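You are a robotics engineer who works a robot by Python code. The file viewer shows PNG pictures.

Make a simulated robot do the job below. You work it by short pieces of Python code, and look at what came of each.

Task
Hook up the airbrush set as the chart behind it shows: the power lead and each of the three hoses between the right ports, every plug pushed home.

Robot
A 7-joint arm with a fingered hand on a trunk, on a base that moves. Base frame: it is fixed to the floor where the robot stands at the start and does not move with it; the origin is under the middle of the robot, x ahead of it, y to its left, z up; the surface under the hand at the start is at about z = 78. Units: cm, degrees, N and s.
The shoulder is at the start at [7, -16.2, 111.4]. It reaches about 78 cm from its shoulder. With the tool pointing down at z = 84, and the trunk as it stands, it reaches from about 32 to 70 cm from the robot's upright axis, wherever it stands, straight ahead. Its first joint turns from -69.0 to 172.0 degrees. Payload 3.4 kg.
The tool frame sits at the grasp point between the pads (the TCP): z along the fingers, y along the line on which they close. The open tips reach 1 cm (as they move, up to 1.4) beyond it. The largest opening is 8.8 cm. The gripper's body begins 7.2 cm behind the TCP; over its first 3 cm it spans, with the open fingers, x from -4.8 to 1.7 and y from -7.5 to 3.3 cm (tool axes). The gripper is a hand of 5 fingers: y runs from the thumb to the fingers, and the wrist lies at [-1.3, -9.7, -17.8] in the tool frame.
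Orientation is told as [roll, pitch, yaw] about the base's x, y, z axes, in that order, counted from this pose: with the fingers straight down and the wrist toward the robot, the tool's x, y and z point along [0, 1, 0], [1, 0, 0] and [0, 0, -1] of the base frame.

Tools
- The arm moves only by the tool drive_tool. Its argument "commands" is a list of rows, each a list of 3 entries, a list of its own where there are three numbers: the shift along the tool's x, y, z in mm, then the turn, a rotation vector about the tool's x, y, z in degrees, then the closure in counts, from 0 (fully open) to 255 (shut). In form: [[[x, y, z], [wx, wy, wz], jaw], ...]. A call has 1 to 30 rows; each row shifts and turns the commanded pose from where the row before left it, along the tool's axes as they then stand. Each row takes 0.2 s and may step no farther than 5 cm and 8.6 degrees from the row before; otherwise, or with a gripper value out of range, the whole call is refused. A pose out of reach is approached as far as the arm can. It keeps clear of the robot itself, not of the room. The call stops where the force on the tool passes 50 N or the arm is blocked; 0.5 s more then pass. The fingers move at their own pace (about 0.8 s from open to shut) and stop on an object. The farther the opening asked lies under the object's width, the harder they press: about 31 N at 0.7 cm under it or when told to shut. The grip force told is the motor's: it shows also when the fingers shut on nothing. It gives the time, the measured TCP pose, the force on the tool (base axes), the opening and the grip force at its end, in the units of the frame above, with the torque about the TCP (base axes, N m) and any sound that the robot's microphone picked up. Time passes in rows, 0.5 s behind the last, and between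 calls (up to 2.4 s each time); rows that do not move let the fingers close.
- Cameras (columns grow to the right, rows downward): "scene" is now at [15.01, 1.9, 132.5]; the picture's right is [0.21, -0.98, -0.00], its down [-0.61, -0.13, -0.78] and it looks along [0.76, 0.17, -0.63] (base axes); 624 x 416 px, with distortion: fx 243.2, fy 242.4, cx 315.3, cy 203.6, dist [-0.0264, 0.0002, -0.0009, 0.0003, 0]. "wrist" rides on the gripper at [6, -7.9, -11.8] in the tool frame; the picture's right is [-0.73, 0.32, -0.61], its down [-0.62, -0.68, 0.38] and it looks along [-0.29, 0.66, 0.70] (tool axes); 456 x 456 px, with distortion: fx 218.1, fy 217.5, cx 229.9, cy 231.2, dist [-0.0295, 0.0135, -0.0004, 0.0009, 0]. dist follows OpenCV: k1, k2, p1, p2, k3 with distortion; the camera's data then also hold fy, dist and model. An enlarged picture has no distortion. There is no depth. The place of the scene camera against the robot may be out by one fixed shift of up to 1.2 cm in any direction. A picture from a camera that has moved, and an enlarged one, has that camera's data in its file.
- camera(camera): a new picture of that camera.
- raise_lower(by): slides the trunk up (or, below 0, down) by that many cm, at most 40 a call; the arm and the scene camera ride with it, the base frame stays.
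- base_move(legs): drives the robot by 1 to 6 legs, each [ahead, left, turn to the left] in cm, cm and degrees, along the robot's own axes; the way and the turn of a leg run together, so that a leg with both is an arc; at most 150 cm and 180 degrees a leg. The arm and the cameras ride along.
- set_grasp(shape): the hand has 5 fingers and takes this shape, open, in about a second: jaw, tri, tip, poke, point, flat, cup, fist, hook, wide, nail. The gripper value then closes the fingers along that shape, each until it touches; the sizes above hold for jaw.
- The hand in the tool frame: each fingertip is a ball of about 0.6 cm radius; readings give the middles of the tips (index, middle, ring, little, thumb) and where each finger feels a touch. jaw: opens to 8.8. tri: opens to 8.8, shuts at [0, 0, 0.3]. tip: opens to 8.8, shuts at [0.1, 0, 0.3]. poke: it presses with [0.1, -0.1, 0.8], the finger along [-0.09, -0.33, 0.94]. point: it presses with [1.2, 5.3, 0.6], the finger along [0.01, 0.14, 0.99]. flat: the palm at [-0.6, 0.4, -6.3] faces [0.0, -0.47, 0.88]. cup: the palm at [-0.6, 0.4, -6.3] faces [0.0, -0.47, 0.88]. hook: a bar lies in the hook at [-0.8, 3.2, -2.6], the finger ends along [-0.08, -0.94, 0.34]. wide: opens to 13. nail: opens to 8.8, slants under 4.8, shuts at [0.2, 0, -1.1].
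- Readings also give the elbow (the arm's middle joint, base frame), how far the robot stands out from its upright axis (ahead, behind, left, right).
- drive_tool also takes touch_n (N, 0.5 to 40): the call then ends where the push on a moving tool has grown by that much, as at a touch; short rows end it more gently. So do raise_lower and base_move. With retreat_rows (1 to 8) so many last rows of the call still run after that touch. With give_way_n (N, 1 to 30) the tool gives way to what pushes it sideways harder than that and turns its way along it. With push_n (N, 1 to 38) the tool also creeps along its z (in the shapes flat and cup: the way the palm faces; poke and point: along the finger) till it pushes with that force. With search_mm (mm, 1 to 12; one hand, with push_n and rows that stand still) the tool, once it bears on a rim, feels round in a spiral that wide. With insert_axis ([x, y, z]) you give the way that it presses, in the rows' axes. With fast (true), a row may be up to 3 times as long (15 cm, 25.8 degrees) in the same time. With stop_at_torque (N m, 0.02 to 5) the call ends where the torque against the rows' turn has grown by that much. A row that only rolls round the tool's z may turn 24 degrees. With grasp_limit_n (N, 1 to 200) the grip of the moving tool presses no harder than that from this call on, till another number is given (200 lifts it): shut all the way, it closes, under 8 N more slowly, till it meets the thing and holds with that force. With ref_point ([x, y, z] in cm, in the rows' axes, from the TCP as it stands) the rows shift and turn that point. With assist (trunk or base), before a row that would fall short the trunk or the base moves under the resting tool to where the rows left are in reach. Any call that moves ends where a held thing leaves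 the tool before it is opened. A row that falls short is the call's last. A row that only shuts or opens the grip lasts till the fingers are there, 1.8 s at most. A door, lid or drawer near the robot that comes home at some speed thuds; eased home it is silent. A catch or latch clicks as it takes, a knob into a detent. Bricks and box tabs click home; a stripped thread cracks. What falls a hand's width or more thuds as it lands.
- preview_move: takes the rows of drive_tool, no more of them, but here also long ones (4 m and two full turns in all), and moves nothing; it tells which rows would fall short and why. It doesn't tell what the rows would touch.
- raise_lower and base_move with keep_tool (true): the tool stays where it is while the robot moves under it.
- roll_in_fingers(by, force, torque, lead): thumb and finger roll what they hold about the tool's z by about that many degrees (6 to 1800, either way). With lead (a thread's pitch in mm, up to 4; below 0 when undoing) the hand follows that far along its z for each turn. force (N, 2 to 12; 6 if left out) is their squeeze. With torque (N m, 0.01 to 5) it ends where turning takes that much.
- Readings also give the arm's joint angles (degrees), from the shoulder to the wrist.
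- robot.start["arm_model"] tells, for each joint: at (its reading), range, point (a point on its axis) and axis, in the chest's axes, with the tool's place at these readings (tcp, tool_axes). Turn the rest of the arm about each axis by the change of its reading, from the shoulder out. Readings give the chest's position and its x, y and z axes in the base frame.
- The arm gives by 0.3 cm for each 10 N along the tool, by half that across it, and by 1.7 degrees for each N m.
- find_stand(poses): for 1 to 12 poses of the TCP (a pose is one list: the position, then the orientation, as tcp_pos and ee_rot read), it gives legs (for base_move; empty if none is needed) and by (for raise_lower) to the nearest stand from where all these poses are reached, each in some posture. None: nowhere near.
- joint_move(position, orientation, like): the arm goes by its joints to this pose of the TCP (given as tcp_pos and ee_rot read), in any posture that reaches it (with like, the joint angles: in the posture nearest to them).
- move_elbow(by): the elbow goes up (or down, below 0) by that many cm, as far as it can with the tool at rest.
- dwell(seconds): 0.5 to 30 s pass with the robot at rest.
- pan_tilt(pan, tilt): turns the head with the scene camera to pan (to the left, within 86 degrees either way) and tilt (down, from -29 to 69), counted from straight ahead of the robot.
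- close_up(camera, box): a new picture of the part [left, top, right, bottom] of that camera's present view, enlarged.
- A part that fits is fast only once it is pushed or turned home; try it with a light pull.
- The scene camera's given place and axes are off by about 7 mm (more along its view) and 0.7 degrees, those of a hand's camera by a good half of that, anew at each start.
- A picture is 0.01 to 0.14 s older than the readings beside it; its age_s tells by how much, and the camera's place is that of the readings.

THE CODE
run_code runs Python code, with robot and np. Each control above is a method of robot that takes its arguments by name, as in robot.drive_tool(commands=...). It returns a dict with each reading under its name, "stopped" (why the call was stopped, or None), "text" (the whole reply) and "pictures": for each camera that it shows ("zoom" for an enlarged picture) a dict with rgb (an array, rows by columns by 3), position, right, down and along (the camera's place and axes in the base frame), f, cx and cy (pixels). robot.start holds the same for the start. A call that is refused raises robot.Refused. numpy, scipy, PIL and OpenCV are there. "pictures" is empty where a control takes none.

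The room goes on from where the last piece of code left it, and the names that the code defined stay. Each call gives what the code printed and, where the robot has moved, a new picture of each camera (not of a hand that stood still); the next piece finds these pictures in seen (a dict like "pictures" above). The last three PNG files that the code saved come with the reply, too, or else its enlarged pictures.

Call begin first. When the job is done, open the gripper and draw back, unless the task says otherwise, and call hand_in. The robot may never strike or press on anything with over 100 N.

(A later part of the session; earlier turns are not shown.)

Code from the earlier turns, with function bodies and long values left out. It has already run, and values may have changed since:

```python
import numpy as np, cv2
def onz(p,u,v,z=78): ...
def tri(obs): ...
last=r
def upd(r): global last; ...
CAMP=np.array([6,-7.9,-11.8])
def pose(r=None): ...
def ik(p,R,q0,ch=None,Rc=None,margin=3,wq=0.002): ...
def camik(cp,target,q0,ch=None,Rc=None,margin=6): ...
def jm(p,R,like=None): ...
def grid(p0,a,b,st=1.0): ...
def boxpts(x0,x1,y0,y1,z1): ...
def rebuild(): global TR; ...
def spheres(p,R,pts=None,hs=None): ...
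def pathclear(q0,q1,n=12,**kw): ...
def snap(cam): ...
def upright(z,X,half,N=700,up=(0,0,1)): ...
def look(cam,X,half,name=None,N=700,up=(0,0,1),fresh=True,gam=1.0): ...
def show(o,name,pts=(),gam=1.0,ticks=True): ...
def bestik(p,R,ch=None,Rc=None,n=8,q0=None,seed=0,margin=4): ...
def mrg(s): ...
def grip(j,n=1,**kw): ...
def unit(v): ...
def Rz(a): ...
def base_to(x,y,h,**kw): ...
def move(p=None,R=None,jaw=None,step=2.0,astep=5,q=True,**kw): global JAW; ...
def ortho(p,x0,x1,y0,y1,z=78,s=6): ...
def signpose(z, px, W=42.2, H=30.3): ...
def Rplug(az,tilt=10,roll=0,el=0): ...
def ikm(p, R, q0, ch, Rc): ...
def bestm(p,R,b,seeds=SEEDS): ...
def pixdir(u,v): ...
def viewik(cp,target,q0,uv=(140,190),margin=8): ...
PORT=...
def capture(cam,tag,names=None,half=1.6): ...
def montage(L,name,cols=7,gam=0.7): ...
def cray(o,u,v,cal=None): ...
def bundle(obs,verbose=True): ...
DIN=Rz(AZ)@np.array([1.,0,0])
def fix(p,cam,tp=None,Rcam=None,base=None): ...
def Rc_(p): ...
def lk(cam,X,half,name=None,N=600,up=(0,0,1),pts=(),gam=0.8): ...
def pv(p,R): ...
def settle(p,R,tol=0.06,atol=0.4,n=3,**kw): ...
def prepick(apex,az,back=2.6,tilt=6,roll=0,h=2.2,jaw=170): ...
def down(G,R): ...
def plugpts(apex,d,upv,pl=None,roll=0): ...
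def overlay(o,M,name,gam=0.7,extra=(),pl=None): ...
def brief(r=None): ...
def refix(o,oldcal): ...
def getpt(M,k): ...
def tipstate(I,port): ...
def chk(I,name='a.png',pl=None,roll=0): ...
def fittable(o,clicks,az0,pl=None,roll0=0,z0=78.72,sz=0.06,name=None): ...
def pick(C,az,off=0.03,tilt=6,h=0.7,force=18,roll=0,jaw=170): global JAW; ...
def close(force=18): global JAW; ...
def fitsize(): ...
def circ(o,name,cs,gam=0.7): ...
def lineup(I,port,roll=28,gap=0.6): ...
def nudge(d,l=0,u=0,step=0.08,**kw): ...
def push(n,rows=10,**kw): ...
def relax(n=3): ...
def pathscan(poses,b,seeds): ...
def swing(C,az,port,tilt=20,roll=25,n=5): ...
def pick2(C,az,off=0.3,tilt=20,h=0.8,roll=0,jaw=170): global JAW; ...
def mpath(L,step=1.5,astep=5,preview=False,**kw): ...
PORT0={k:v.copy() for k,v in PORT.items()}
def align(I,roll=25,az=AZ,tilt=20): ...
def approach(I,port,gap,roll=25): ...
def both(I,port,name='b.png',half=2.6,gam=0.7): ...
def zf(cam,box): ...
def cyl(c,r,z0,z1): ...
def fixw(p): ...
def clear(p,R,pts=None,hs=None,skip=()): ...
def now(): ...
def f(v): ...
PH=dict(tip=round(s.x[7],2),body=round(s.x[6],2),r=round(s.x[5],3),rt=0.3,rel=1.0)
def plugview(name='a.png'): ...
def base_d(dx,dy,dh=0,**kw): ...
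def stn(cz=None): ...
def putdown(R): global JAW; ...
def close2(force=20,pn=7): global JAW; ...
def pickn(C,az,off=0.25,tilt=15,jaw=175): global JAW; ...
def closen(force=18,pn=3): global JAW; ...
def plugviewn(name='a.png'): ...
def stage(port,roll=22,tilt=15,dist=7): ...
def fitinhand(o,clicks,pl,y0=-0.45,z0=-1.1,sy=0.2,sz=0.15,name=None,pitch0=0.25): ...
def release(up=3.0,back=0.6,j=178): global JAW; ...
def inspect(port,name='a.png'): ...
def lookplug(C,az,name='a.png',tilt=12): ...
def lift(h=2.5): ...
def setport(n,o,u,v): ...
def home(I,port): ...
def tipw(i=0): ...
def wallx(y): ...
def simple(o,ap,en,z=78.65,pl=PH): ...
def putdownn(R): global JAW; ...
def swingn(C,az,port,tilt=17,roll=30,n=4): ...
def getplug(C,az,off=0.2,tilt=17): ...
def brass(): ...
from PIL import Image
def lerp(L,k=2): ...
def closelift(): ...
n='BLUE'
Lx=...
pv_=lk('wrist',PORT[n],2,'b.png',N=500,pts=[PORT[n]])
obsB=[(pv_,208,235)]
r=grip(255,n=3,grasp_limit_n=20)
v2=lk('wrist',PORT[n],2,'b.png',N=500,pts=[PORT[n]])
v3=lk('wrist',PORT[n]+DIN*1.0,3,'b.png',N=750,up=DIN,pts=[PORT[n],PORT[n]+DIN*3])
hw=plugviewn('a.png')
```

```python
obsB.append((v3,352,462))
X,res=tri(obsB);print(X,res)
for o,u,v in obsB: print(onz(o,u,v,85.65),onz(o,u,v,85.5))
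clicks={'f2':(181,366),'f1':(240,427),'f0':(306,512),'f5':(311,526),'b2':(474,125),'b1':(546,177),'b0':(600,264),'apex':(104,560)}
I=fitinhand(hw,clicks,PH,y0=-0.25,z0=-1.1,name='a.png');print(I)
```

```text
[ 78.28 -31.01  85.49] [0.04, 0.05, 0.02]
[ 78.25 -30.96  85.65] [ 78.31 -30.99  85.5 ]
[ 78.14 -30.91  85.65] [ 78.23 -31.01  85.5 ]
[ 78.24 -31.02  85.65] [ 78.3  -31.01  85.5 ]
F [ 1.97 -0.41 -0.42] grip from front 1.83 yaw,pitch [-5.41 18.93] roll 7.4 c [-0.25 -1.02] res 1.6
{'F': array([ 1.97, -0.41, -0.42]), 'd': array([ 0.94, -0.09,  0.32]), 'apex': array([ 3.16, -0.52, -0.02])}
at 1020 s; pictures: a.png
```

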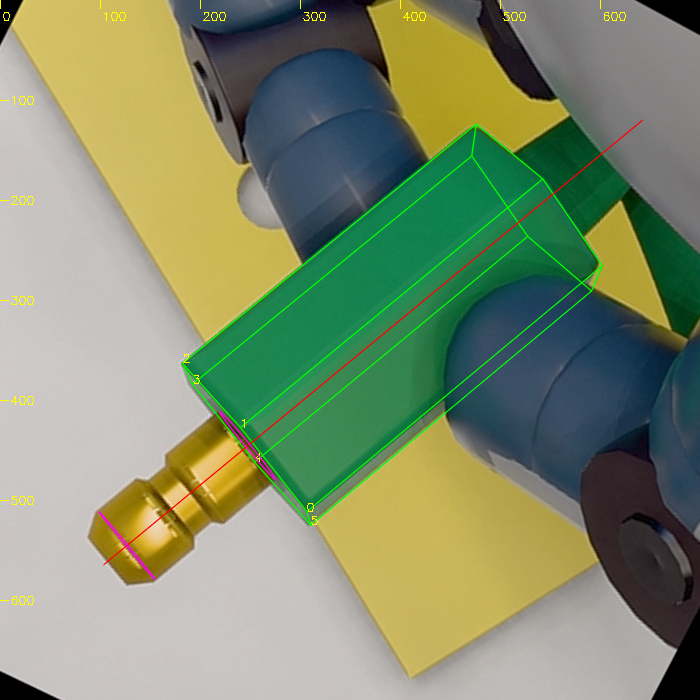

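```python
PORT['BLUE']=np.array([78.27,-31.0,85.54]);PORT0['BLUE']=PORT['BLUE'].copy()
Ri=align(I,27);Pf=PORT[n]+DIN*1.4-Ri@I['apex'];print(Pf,'cam',Pf+Ri@CAMP,clear(Pf,Ri))
approach(I,n,1.0,27);o=both(I,n);brief()
```

```text
[ 76.67 -30.65  84.5 ] cam [ 79.27 -29.89  99.67] {'red': 5.0, 'blue': 1.5, 'table': 4.8}
tip depth,left,up [-0.94  0.02  0.08] F [-0.24  0.05  0.14] w 0.69 touch [[0.27, 0.44, -1.18], [0.08, -0.9, -1.09]]
t 1022.4 tcp [74.34, -30.47, 84.56] rot [16.7, 27.0, -99.4] F [-0.24, 0.07, 0.14] w 0.69 ff 9.3 stop None
   q [64.5, 44.6, -120.3, 71.5, -118.3, 47.3, 5.5] elb [57.63, -41.21, 124.25] base [17.14, -20.9, 25.5] chz 135.77
    touch : [[0.27, 0.44, -1.18], None, None, None, [0.08, -0.9, -1.09]]
at 1022 s; pictures: scene, wrist, b.png
```

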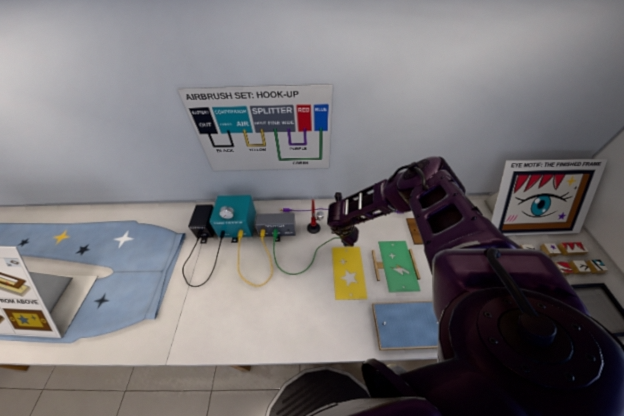

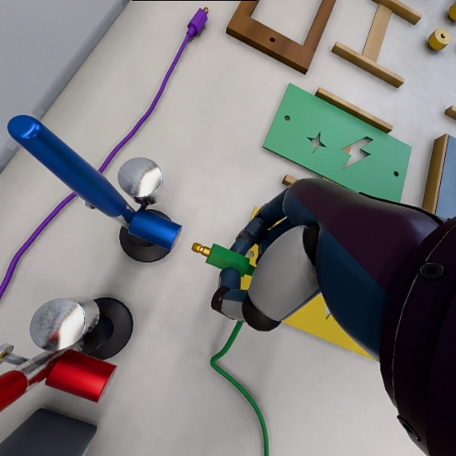

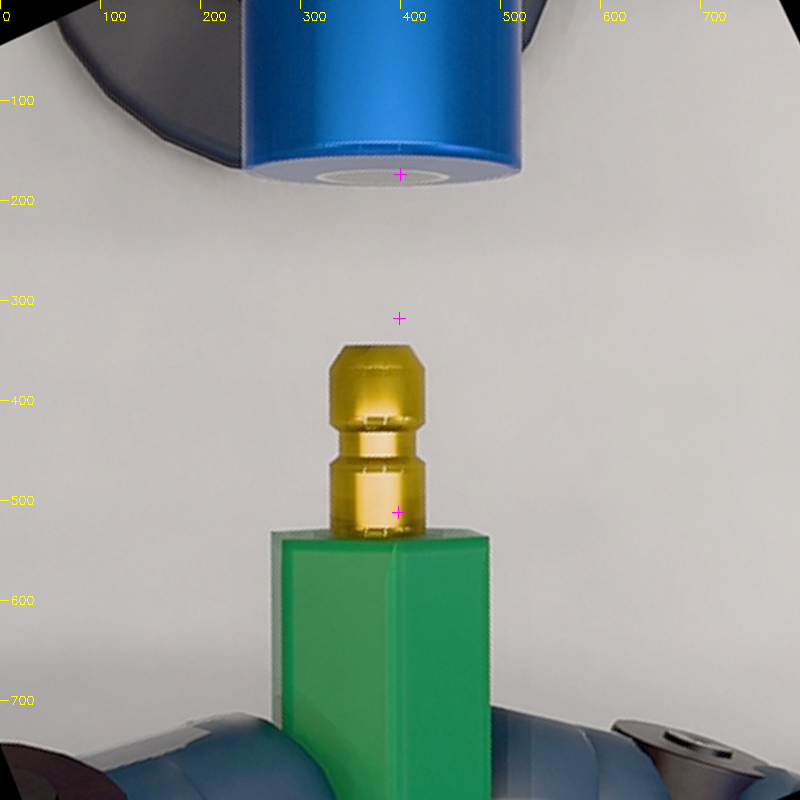

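```python
nudge(0.75,-0.04,-0.02,step=0.2);tipstate(I,n);both(I,n,'a.png')
nudge(1.0,step=0.07,touch_n=3);tipstate(I,n);o=both(I,n,'b.png')
```

```text
tip depth,left,up [-0.26 -0.15 -0.02] F [-0.25 -0.06 -0.01] w 0.69 touch [[0.34, 0.39, -1.06], [0.17, -0.9, -1.08]]
stopped in row 15: the force on the tool changed by as much as was ask
tip depth,left,up [ 0.68 -0.11  0.13] F [-1.96 -0.99 -0.54] w 0.62 touch [[0.35, 0.46, -0.98], [0.21, -0.77, -1.12]]
at 1029 s; pictures: scene, wrist, a.png, b.png
```

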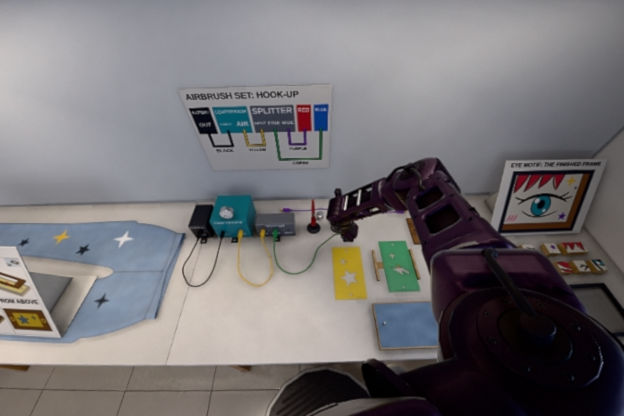

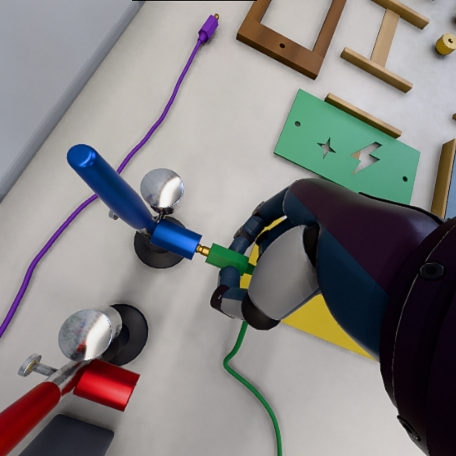

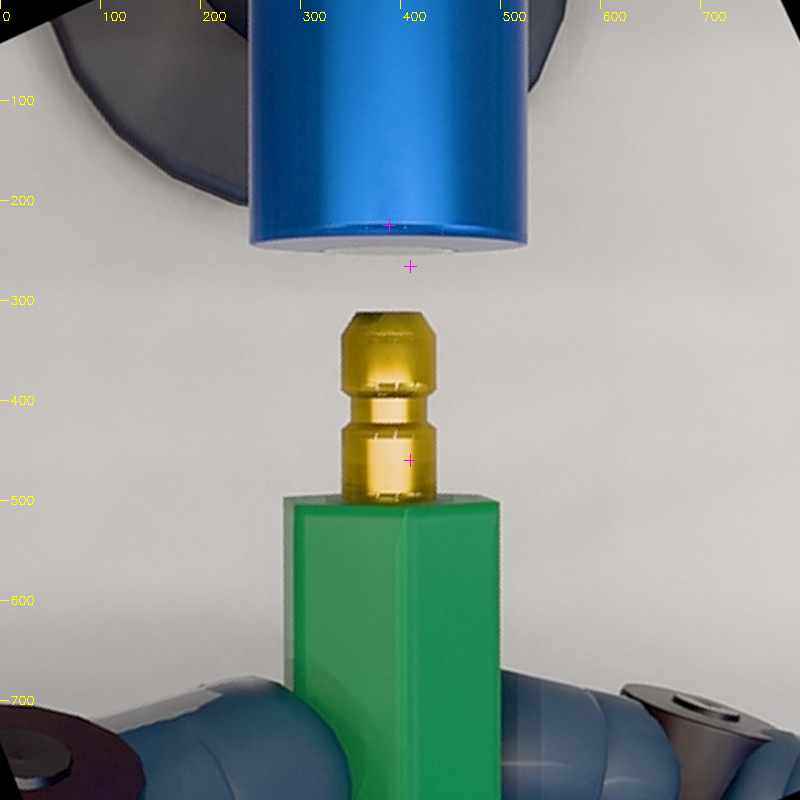

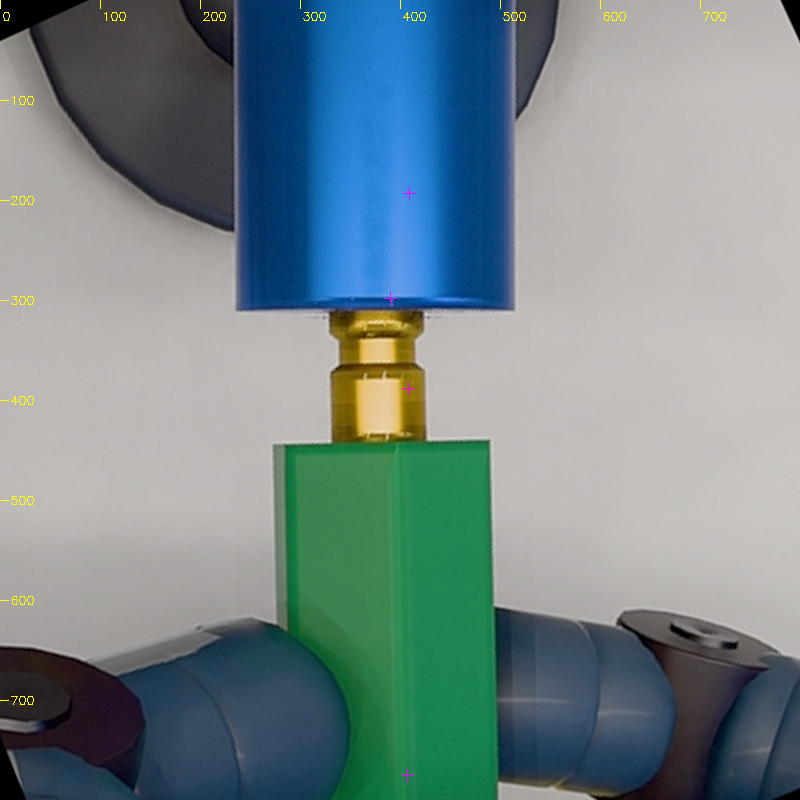

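```python
s0=zf('scene',[300,190,370,250]);Image.fromarray(s0['rgb']).save('c.png')
nudge(0.35,step=0.05,touch_n=5);tipstate(I,n);o=both(I,n,'b.png')
s1=zf('scene',[300,190,370,250]);Image.fromarray(s1['rgb']).save('a.png');print(last['finger_force'],last['fingertips'])
```

```text
tip depth,left,up [ 0.68 -0.08 -0.13] F [-4.66 -0.39 -0.17] w 0.63 touch [[0.25, 0.52, -1.09], [0.12, -0.8, -1.16]]
20.0 [[0.23, 0.64, -1.07], [-0.7, -0.11, -4.88], [-2.07, -0.46, -5.47], [-3.07, -0.43, -5.89], [0.12, -1.16, -1.2]]
at 1031 s; pictures: scene, wrist, c.png, b.png, a.png
```

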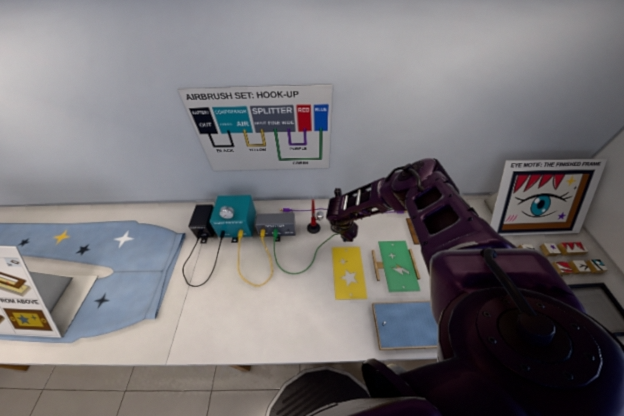

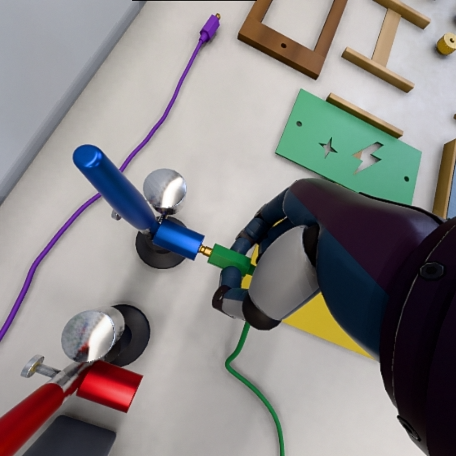

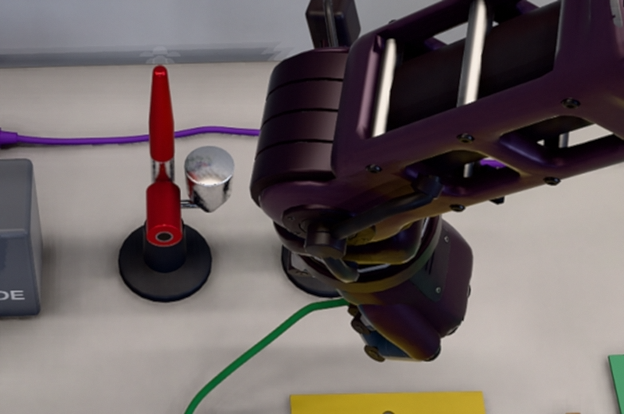

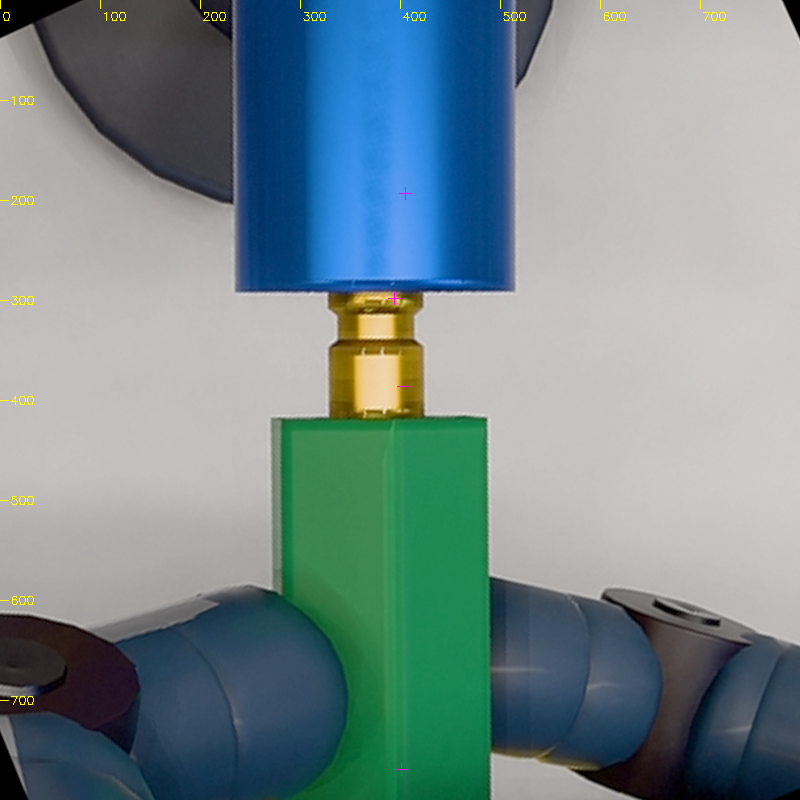

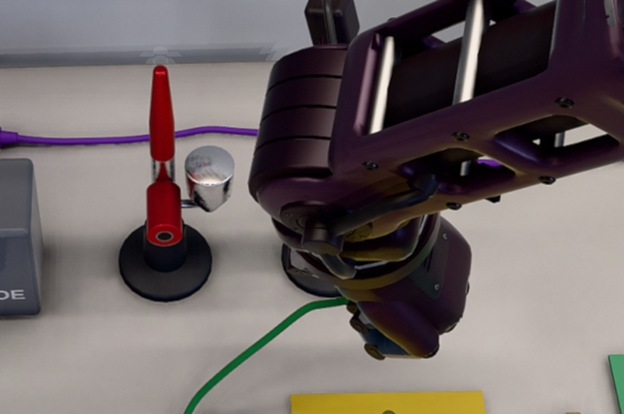

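```python
print(home(I,n));brief()
```

```text
tip depth,left,up [ 1.09 -0.14  0.01] F [-7.55 -0.88 -0.81] w 0.63 touch [[0.33, 0.56, -1.15], [0.05, -0.8, -1.18]]
    heard : snap
tip depth,left,up [ 1.81 -0.19  0.01] F [-12.65  -0.25  -1.3 ] w 0.62 touch [[0.26, 0.44, -1.14], [0.01, -0.74, -1.27]]
snap
t 1035.3 tcp [77.07, -30.86, 84.49] rot [16.6, 27.0, -99.5] F [-12.64, 0.57, -1.3] w 0.62 ff 21.1 stop None
   q [63.3, 41.5, -118.3, 61.0, -110.9, 45.5, -4.7] elb [57.66, -39.42, 123.33] base [17.13, -20.9, 25.5] chz 135.83
    touch : [[0.26, 0.44, -1.14], None, None, None, [0.01, -0.74, -1.27]]
    heard : snap
at 1035 s; pictures: scene, wrist, a.png, b.png
```

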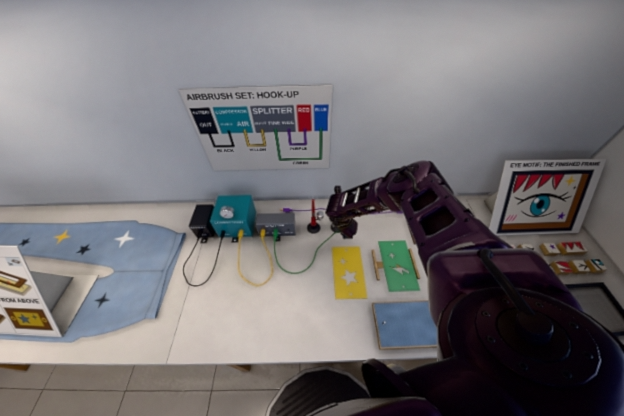

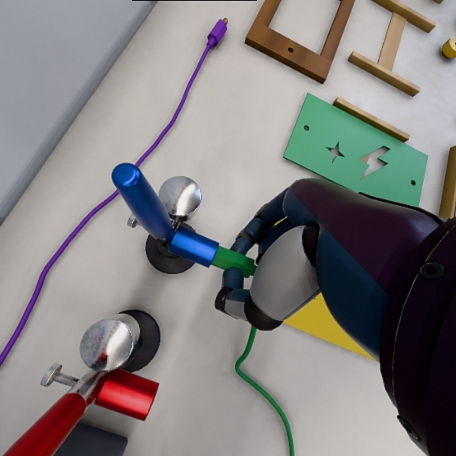

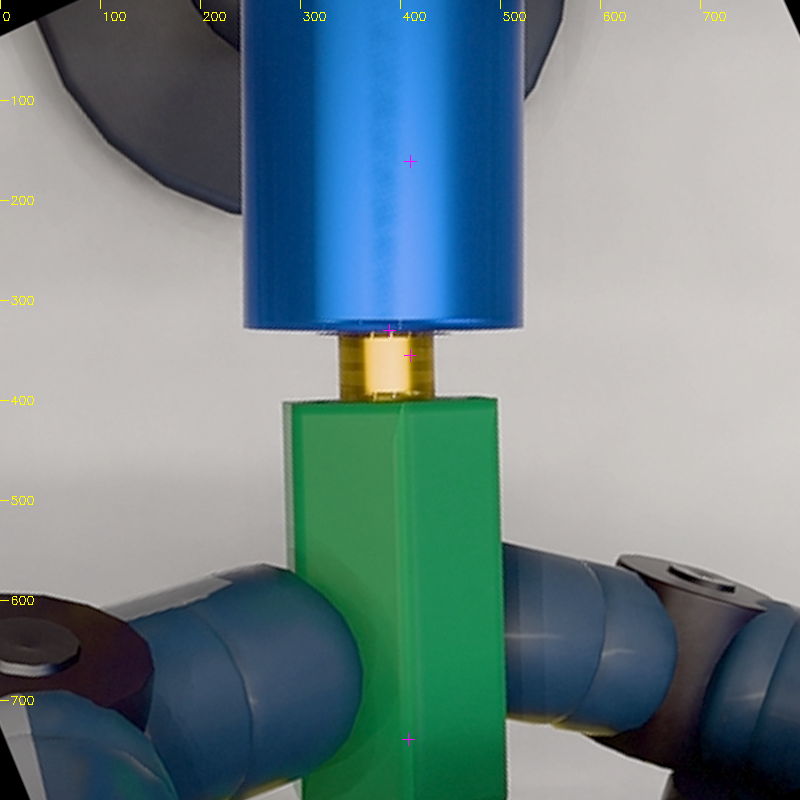

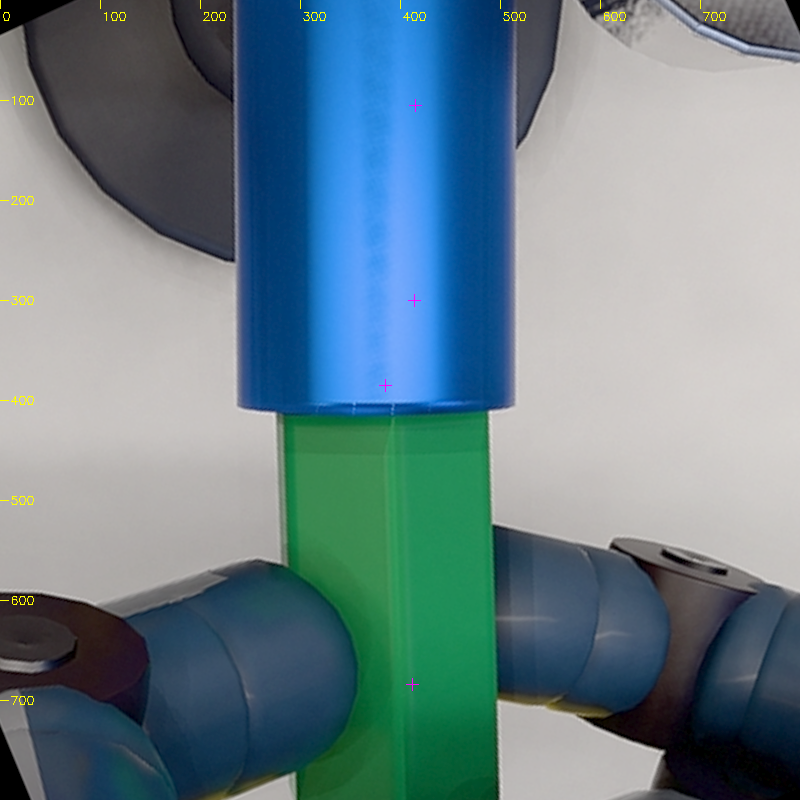

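```python
relax();release(up=3.5,back=0.5);o=inspect(n,'a.png');brief()
p,R=pose();move(p+[-2,0,9],R,step=1.2,q=False,touch_n=5);upd(robot.dwell(seconds=0.5))
w=fixw(snap('wrist')) if False else None
o2=lk('wrist',[86.7,-57.8,78.7],5,'b.png',N=700,up=(1,0,0))
```

```text
relaxed [-1.93, -1.51, -1.35]
t 1044.7 tcp [74.53, -32.03, 87.36] rot [16.6, 27.0, -99.4] F [0.12, 0.06, 0.11] w 2.66 ff 0.0 stop None
   q [68.0, 50.2, -119.6, 78.4, -119.3, 50.3, 4.5] elb [57.59, -43.85, 126.63] base [17.14, -20.9, 25.5] chz 135.7
at 1049 s; pictures: scene, wrist, a.png, b.png
```

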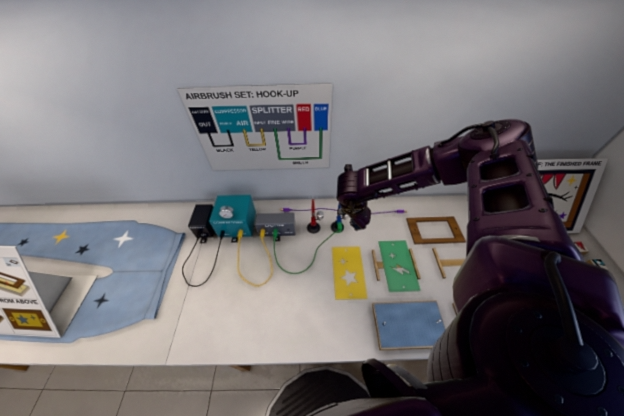

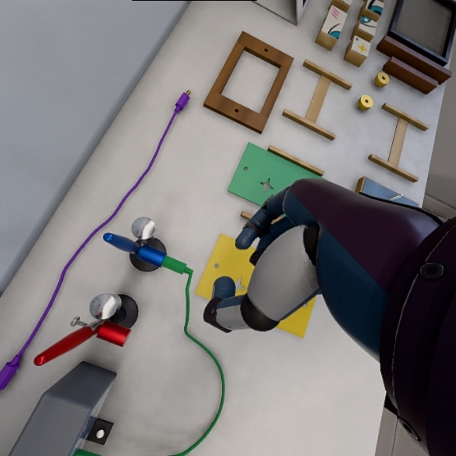

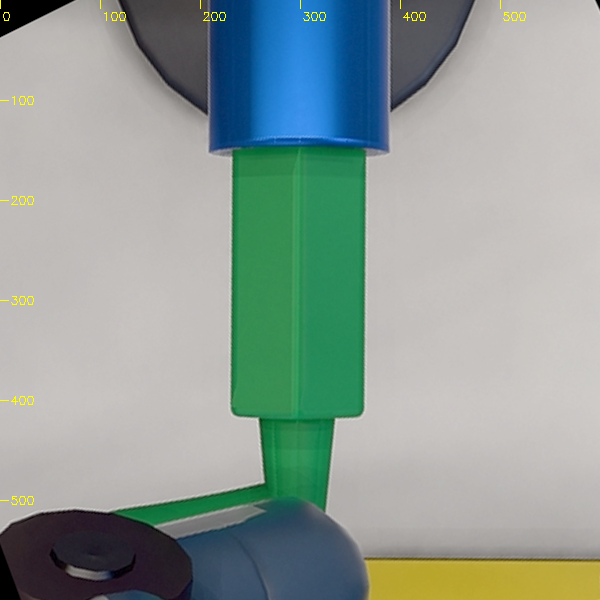

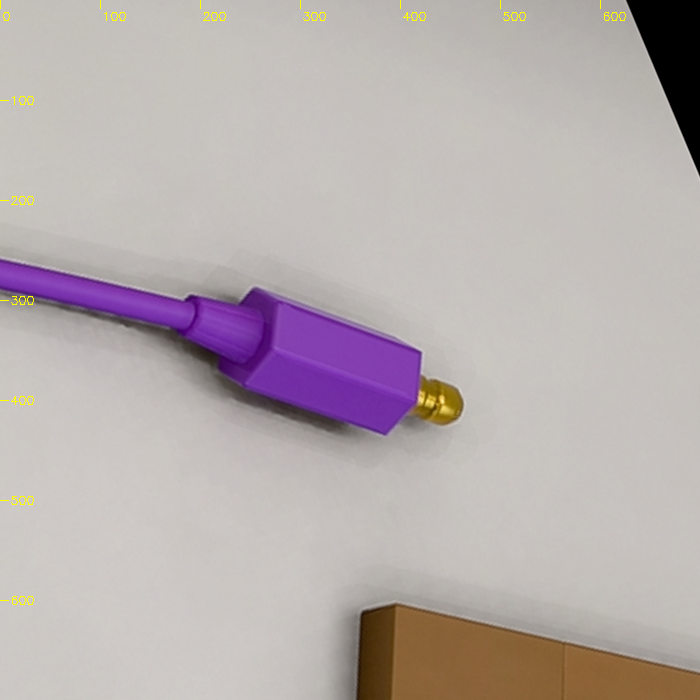

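```python
Cp,azp=simple(o2,(458,405),(190,315),z=78.72)
for a in (-200,-230,-255,-275):
  for b in [(18,-5,25,134),(10,-5,25,134),(10,10,25,134),(2,10,25,134),(10,5,25,122),(10,10,0,134)]:
    o_=bestm([51,10,77.6],Rplug(a,16,0),b,[[40,50,-100,70,-20,30,120],[75,30,-115,70,-105,55,-110],[40,50,-100,70,30,30,120]])
    print(a,b,[(m,list(map(int,q))) for m,q in o_ if q[5]>0][:2])
```

```text
[ 86.46 -57.27  78.72] -95.78203130263039 4.8908229866449
-200 (18, -5, 25, 134) [(22, [39, 29, -99, 77, -142, 13, -145])]
-200 (10, -5, 25, 134) [(35, [47, 25, -104, 60, -58, 11, 137]), (35, [50, 24, -112, 60, -35, 8, 121])]
-200 (10, 10, 25, 134) [(47, [40, 46, -100, 70, -29, 15, 98]), (41, [44, 45, -106, 70, -14, 14, 87])]
-200 (2, 10, 25, 134) [(40, [43, 36, -93, 42, -28, 35, 95]), (38, [48, 35, -109, 42, -8, 33, 86])]
-200 (10, 5, 25, 122) [(16, [75, 49, -131, 99, -130, 2, -140]), (6, [18, 48, -47, 99, -109, 45, 166])]
-200 (10, 10, 0, 134) [(40, [45, 17, -96, 50, -58, 33, 114]), (39, [49, 16, -107, 50, -43, 29, 108])]
-230 (18, -5, 25, 134) []
-230 (10, -5, 25, 134) [(7, [17, 23, -54, 73, -157, 28, -145])]
-230 (10, 10, 25, 134) [(19, [10, 45, -57, 83, -145, 15, -148])]
-230 (2, 10, 25, 134) [(52, [39, 44, -94, 65, -30, 1, 120]), (50, [40, 44, -97, 65, 31, 1, 61])]
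-230 (10, 5, 25, 122) [(15, [8, 48, -44, 110, -149, 42, -140])]
-230 (10, 10, 0, 134) [(28, [44, 24, -103, 69, -136, 10, -142])]
-255 (18, -5, 25, 134) []
-255 (10, -5, 25, 134) []
-255 (10, 10, 25, 134) [(0, [-14, 17, -9, 89, -164, 33, -157])]
-255 (2, 10, 25, 134) [(7, [3, 28, -25, 75, -157, 28, -145])]
-255 (10, 5, 25, 122) []
-255 (10, 10, 0, 134) [(0, [7, 13, -39, 77, -164, 34, -156])]
-275 (18, -5, 25, 134) [(0, [58, 0, -147, 84, -164, 73, -4])]
-275 (10, -5, 25, 134) [(0, [61, 5, -146, 76, -164, 59, -9])]
-275 (10, 10, 25, 134) []
-275 (2, 10, 25, 134) []
-275 (10, 5, 25, 122) []
-275 (10, 10, 0, 134) []
at 1049 s; pictures: none, as the robot has not moved
```

```python
ah=azp+180
Rk=Rplug(ah,-4,0);Gk=Cp+Rz(ah)@np.array([0.1,0,0])-Rk@np.array([0.1,-0.2,-1.1])
print(Gk,'wall',wallx(Gk[1]),clear(Gk,Rk))
S2=[[60,20,-110,40,-110,50,-110],[75,30,-115,70,-150,55,-60]]
S1=[[60,20,-110,40,70,-50,70]]
for b in [(19,-47,25.7,117),(19,-44,25.7,117),(19,-50,25.7,120),(19,-47,10,117),(19,-52,35,117)]:
    Lk=[(Gk,Rk),(Gk+[0,0,8],Rk),(np.array([86,-56,104]),Rplug(85,0,-18))]
    for S in (S2,S1):
        r_=pathscan(lerp(Lk,1),b,S);print(b,None if r_ is None else (r_[0],[list(map(int,q)) for q in r_[1]]))
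```

```text
[ 86.65 -57.36  77.63] wall 95.0982140657924 {'wall': 4.6, 'table': -1.4}
(19, -47, 25.7, 117) (15, [[75, 51, -113, 71, -136, 43, -96], [87, 57, -114, 82, -130, 52, -102], [113, 67, -118, 106, -139, 66, -96]])
(19, -47, 25.7, 117) (13, [[75, 51, -112, 71, 44, -44, 83], [87, 57, -114, 82, 50, -52, 78], [105, 68, -108, 106, 40, -68, 80]])
(19, -44, 25.7, 117) (17, [[75, 55, -113, 71, -135, 41, -98], [86, 61, -113, 82, -130, 50, -105], [113, 72, -116, 106, -139, 64, -101]])
(19, -44, 25.7, 117) (14, [[74, 55, -112, 71, 44, -41, 81], [86, 61, -113, 82, 50, -50, 75], [100, 73, -101, 106, 40, -67, 75]])
(19, -50, 25.7, 120) (15, [[72, 44, -114, 64, -136, 42, -93], [83, 51, -114, 78, -132, 51, -97], [109, 62, -119, 105, -142, 66, -89]])
(19, -50, 25.7, 120) (10, [[71, 44, -112, 64, 43, -42, 86], [81, 52, -111, 78, 47, -52, 81], [95, 64, -101, 105, 35, -71, 85]])
(19, -47, 10, 117) (22, [[75, 27, -112, 55, -128, 42, -108], [86, 32, -114, 68, -124, 50, -108], [110, 41, -119, 94, -134, 59, -92]])
(19, -47, 10, 117) (11, [[75, 27, -112, 55, 52, -42, 72], [86, 32, -113, 68, 56, -50, 72], [91, 45, -90, 94, 39, -70, 74]])
(19, -52, 35, 117) (8, [[75, 58, -114, 76, -138, 47, -89], [88, 65, -115, 87, -132, 56, -96], [115, 74, -118, 109, -140, 73, -95]])
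(19, -52, 35, 117) (7, [[74, 58, -112, 76, 42, -47, 91], [88, 65, -115, 87, 48, -56, 84], [107, 75, -109, 109, 39, -74, 83]])
at 1049 s; pictures: none, as the robot has not moved
```

```python
p,R=pose();move(p+[0,-2,4],Rplug(-5,14,20),step=1.5,q=False,touch_n=6)
base_to(18.5,-44.5,22)
upd(robot.raise_lower(by=124-last['chest position'][2],keep_tool=True));brief()
Lx=[((80,-56,96),Rplug(15,10,18)),((82,-56,92),Rplug(50,3,10)),((83,-58,88),Rplug(ah,-4,0))]
mpath(Lx,preview=True)
print(pathscan(lerp([pose()]+Lx,2),stn(),S2))
```

```text
t 1054.2 tcp [73.02, -60.81, 100.31] rot [13.9, 19.9, -98.7] F [-0.2, -0.1, -0.5] w 2.67 ff 0.1 stop None
   q [88.0, 63.8, -120.4, 102.4, -115.6, 73.2, -4.3] elb [55.83, -75.36, 133.73] base [18.15, -44.05, 21.7] chz 135.61
t 1056.7 tcp [73.05, -60.9, 100.56] rot [13.9, 20.2, -98.7] F [-0.1, 0.1, 0.1] w 2.67 ff 0.0 stop None
   q [95.6, 67.5, -118.4, 107.5, -111.7, 81.0, -7.4] elb [54.26, -76.56, 130.25] base [18.15, -44.05, 21.7] chz 130.15
    out of reach, approached as far as the arm can : row 1
every row is in reach

(3, [array([ 100.,   65., -125.,  106., -110.,   78.,   -7.]), array([  95.,   58., -124.,   95., -109.,   72.,  -22.]), array([  90.,   51., -121.,   82., -107.,   66.,  -38.]), array([  85.,   49., -119.,   78., -114.,   62.,  -55.]), array([  81.,   48., -117.,   74., -119.,   57.,  -72.]), array([  76.,   49., -114.,   74., -131.,   51.,  -83.]), array([  72.,   51., -114.,   73., -142.,   41.,  -92.])])
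at 1057 s; pictures: scene, wrist
```

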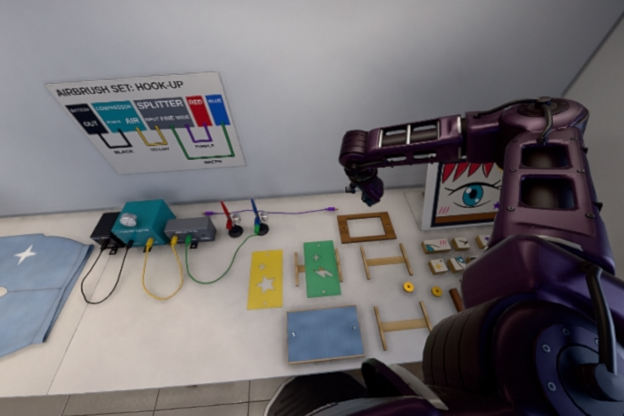

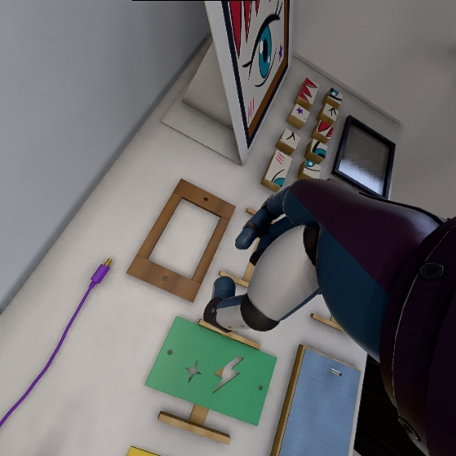

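```python
mpath(Lx,step=1.5,touch_n=6)
upd(robot.raise_lower(by=119-last['chest position'][2],keep_tool=True));brief()
d=Rz(ah)@np.array([1.,0,0])
move(np.array([Cp[0],Cp[1],82.5])-d*2.5-[0.5,0,0],Rk,step=1.0,touch_n=4);upd(robot.dwell(seconds=0.5))
tw=lk('wrist',Cp,3.5,'a.png',up=-Rk[:,2],N=700)
```

```text
t 1064.5 tcp [83.05, -57.96, 87.9] rot [-4.3, 0.0, -5.7] F [0.0, 0.3, -0.7] w 2.67 ff 0.0 stop None
   q [78.1, 49.5, -125.3, 74.6, -141.9, 38.7, -84.5] elb [58.54, -68.78, 124.34] base [18.15, -44.05, 21.7] chz 130.27
t 1066.9 tcp [83.08, -58.06, 87.87] rot [-4.2, 0.0, -5.8] F [-0.6, 0.1, 0.4] w 2.67 ff 0.1 stop None
   q [95.0, 58.9, -124.3, 90.3, -131.6, 50.7, -97.5] elb [56.94, -73.15, 118.85] base [18.15, -44.05, 21.7] chz 119.05
t 1069.7 tcp [85.66, -59.63, 82.69] rot [-4.2, 0.1, -5.8] F [-0.4, -0.3, 0.2] w 2.67 ff 0.0 stop None
   q [85.8, 53.6, -124.1, 75.2, -131.0, 39.9, -98.8] elb [58.15, -70.45, 115.98] base [18.15, -44.05, 21.7] chz 119.06
   err [-0.05  0.12  0.19] 0.2 None
at 1070 s; pictures: scene, wrist, a.png
```

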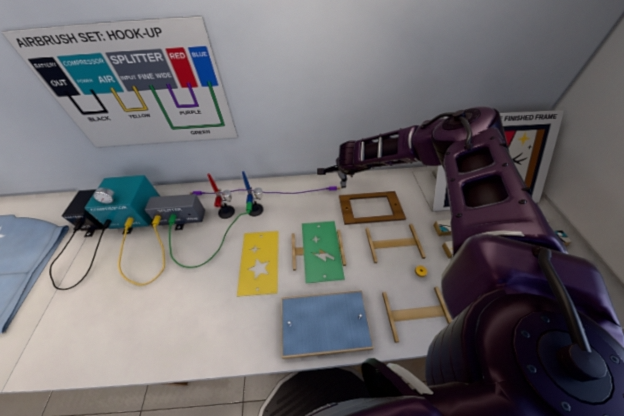

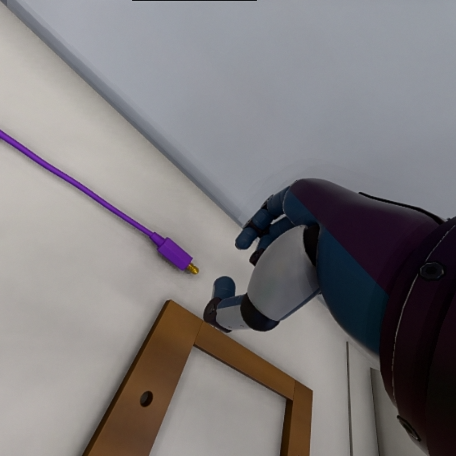

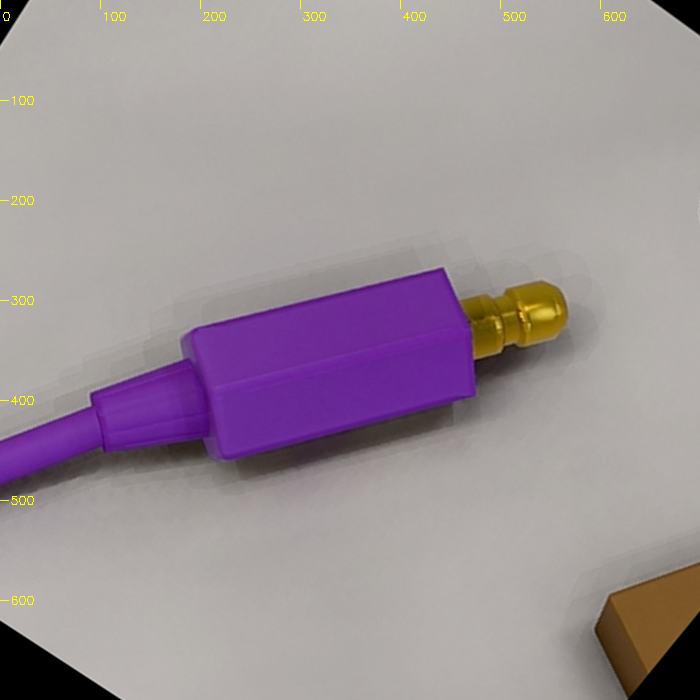

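```python
Cp,azp=simple(tw,(566,307),(97,422),z=78.65);ah=azp+180
print(onz(tw,610,596,79),onz(tw,596,632,78))
G,R=pickn(Cp,ah,off=-0.1,tilt=-4,jaw=185)
o=plugviewn('a.png');brief()
```

```text
[ 86.42 -56.99  78.65] -97.01793432610206 4.934915018650636
[ 82.97 -58.24  79.  ] [ 83.02 -58.32  78.  ]
   err [ 0.12 -0.01  0.78] 0.4 stopped in row 18: the force on the tool changed by as much as was asked; the commanded pose now lies on the row's line, as far along as the tool got
down [ 86.7  -57.16  77.6 ] err (along,left,up) [-0.06 -0.1   0.04] [-0.36, 0.38, 1.91] [[0.62, 1.47, -0.33], None, None, None, None]
t 1077.6 tcp [86.7, -57.16, 77.6] rot [-4.1, -0.2, -7.3] F [-0.36, 0.38, 1.91] w 2.4 ff 0.0 stop None
   q [77.0, 44.5, -122.3, 62.9, -131.9, 36.3, -94.3] elb [59.34, -66.25, 112.14] base [18.15, -44.05, 21.7] chz 119.06
    touch : [[0.62, 1.47, -0.33], None, None, None, None]
at 1078 s; pictures: scene, wrist, a.png
```

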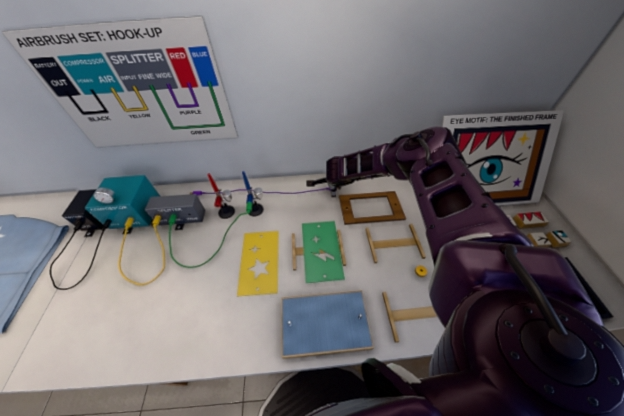

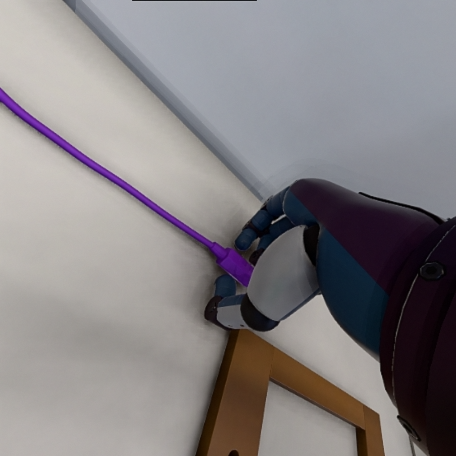

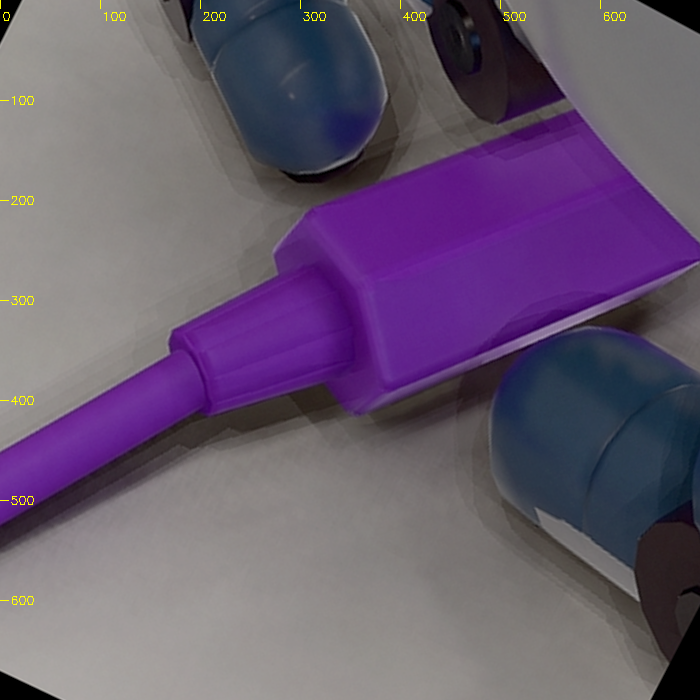

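```python
closelift()
```

```text
[86.58, -57.12, 77.48] 1.04 5.8 [0.06, -0.05, 1.28] [[0.25, 0.6, -1.02], None, None, None, [0.36, -0.94, -1.09]]
[86.62, -57.12, 77.52] 0.75 17.8 [0.31, -0.47, 1.94] [[0.32, 0.83, -1.17], [-0.7, -0.21, -4.91], [-2.13, -0.43, -5.39], [-3.09, -0.54, -5.89], [0.2, -1.25, -1.17]] [[0.25, 0.63, -1.08], None, None, None, [0.2, -0.88, -1.15]]
0.71 18.1 [[0.34, 0.49, -1.16], None, None, None, [0.22, -0.78, -1.11]]
ok True [[0.32, 0.83, -1.17], [-0.7, -0.21, -4.91], [-2.03, -0.39, -5.49], [-3.09, -0.54, -5.89], [0.2, -1.25, -1.17]]
at 1083 s; pictures: scene, wrist, a.png
```

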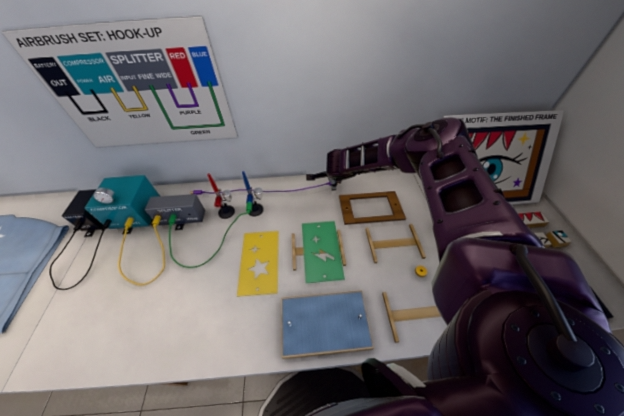

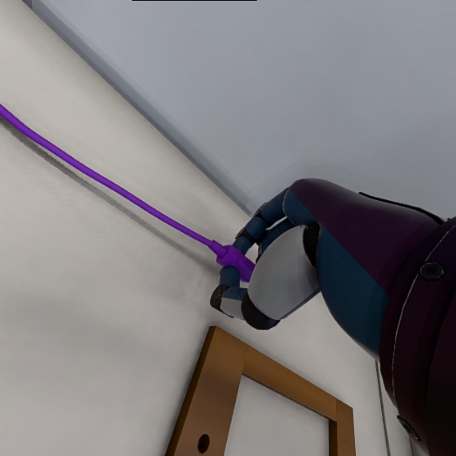

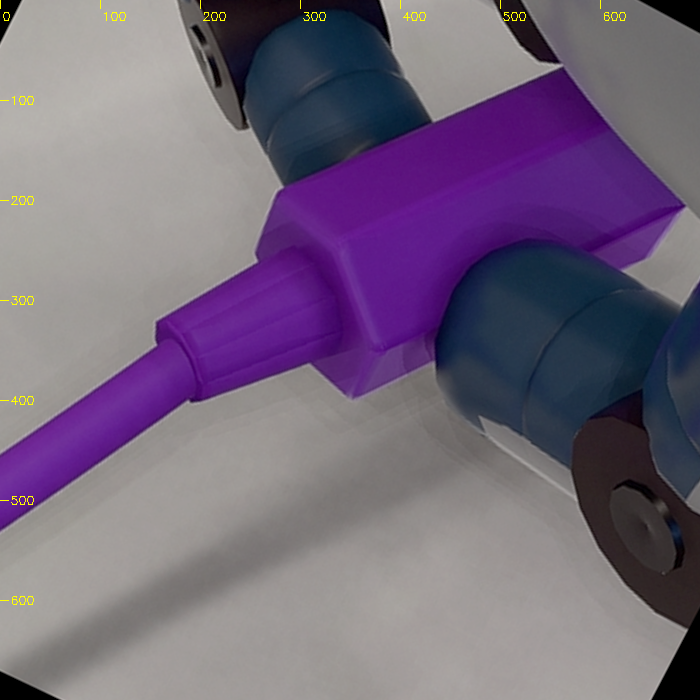

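```python
Lx=[((87,-56.5,90),Rplug(84,-2,-6)),((87.5,-55,102),Rplug(85,0,-18))]
mpath(Lx,preview=True)
mpath(Lx,step=1.2,astep=3,touch_n=3);print(last['grip_width'],last['finger_force'])
z=zf('scene',[170,120,380,260])
```

```text
every row is in reach

t 1092.8 tcp [87.37, -55.07, 102.16] rot [0.1, -17.9, -4.8] F [0.4, 0.4, 0.2] w 0.67 ff 17.7 stop None
   q [106.8, 61.9, -117.6, 98.1, -140.9, 58.2, -95.7] elb [55.92, -74.28, 122.01] base [18.15, -44.05, 21.7] chz 118.54
    touch : [[0.26, 0.49, -1.11], None, None, None, [0.31, -0.81, -1.1]]
0.67 17.7
at 1094 s; pictures: scene, wrist, 1192_zoom.png
```

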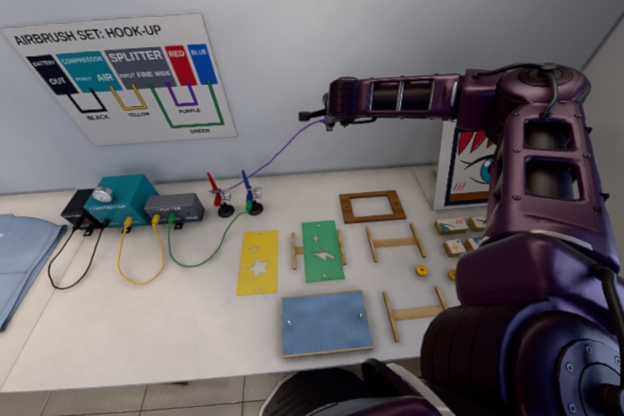

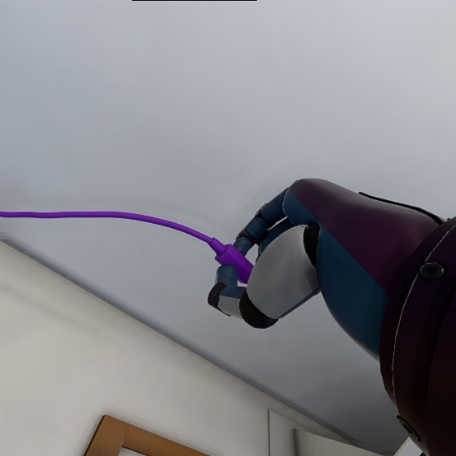

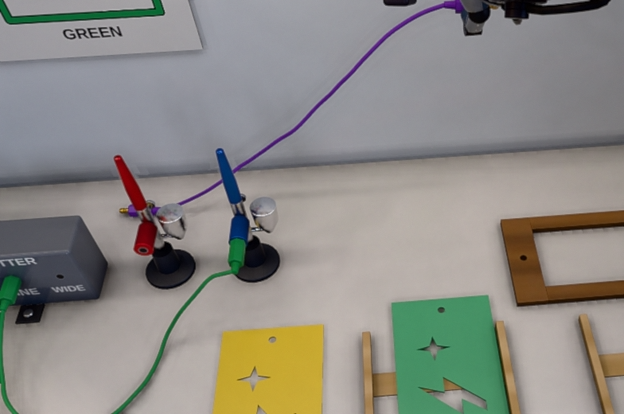

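```python
r=upd(robot.raise_lower(by=13,touch_n=3));brief();z=zf('scene',[170,120,380,280]);Image.fromarray(z['rgb']).save('a.png')
if not r['stopped']:
    r=upd(robot.raise_lower(by=11,touch_n=3));brief()
z=zf('scene',[170,120,400,300]);Image.fromarray(z['rgb']).save('b.png')
```

```text
t 1102.6 tcp [87.6, -55.16, 115.24] rot [0.0, -17.9, -4.9] F [-0.3, 0.5, 0.0] w 0.66 ff 18.1 stop None
   q [106.5, 62.0, -117.0, 98.0, -140.8, 58.3, -96.0] elb [55.82, -74.08, 134.83] base [18.15, -44.05, 21.7] chz 131.34
    touch : [[0.36, 0.52, -1.13], None, None, None, [0.16, -0.81, -1.11]]
t 1110.5 tcp [87.56, -55.01, 126.11] rot [0.0, -17.9, -4.9] F [-0.4, 0.5, -0.4] w 0.72 ff 18.0 stop None
   q [105.8, 62.0, -116.6, 98.0, -141.2, 58.3, -95.9] elb [55.62, -74.36, 146.13] base [18.15, -44.05, 21.7] chz 142.59
    touch : [[0.4, 0.52, -1.19], None, None, None, [0.09, -0.83, -1.22]]
at 1112 s; pictures: scene, wrist, a.png, b.png
```

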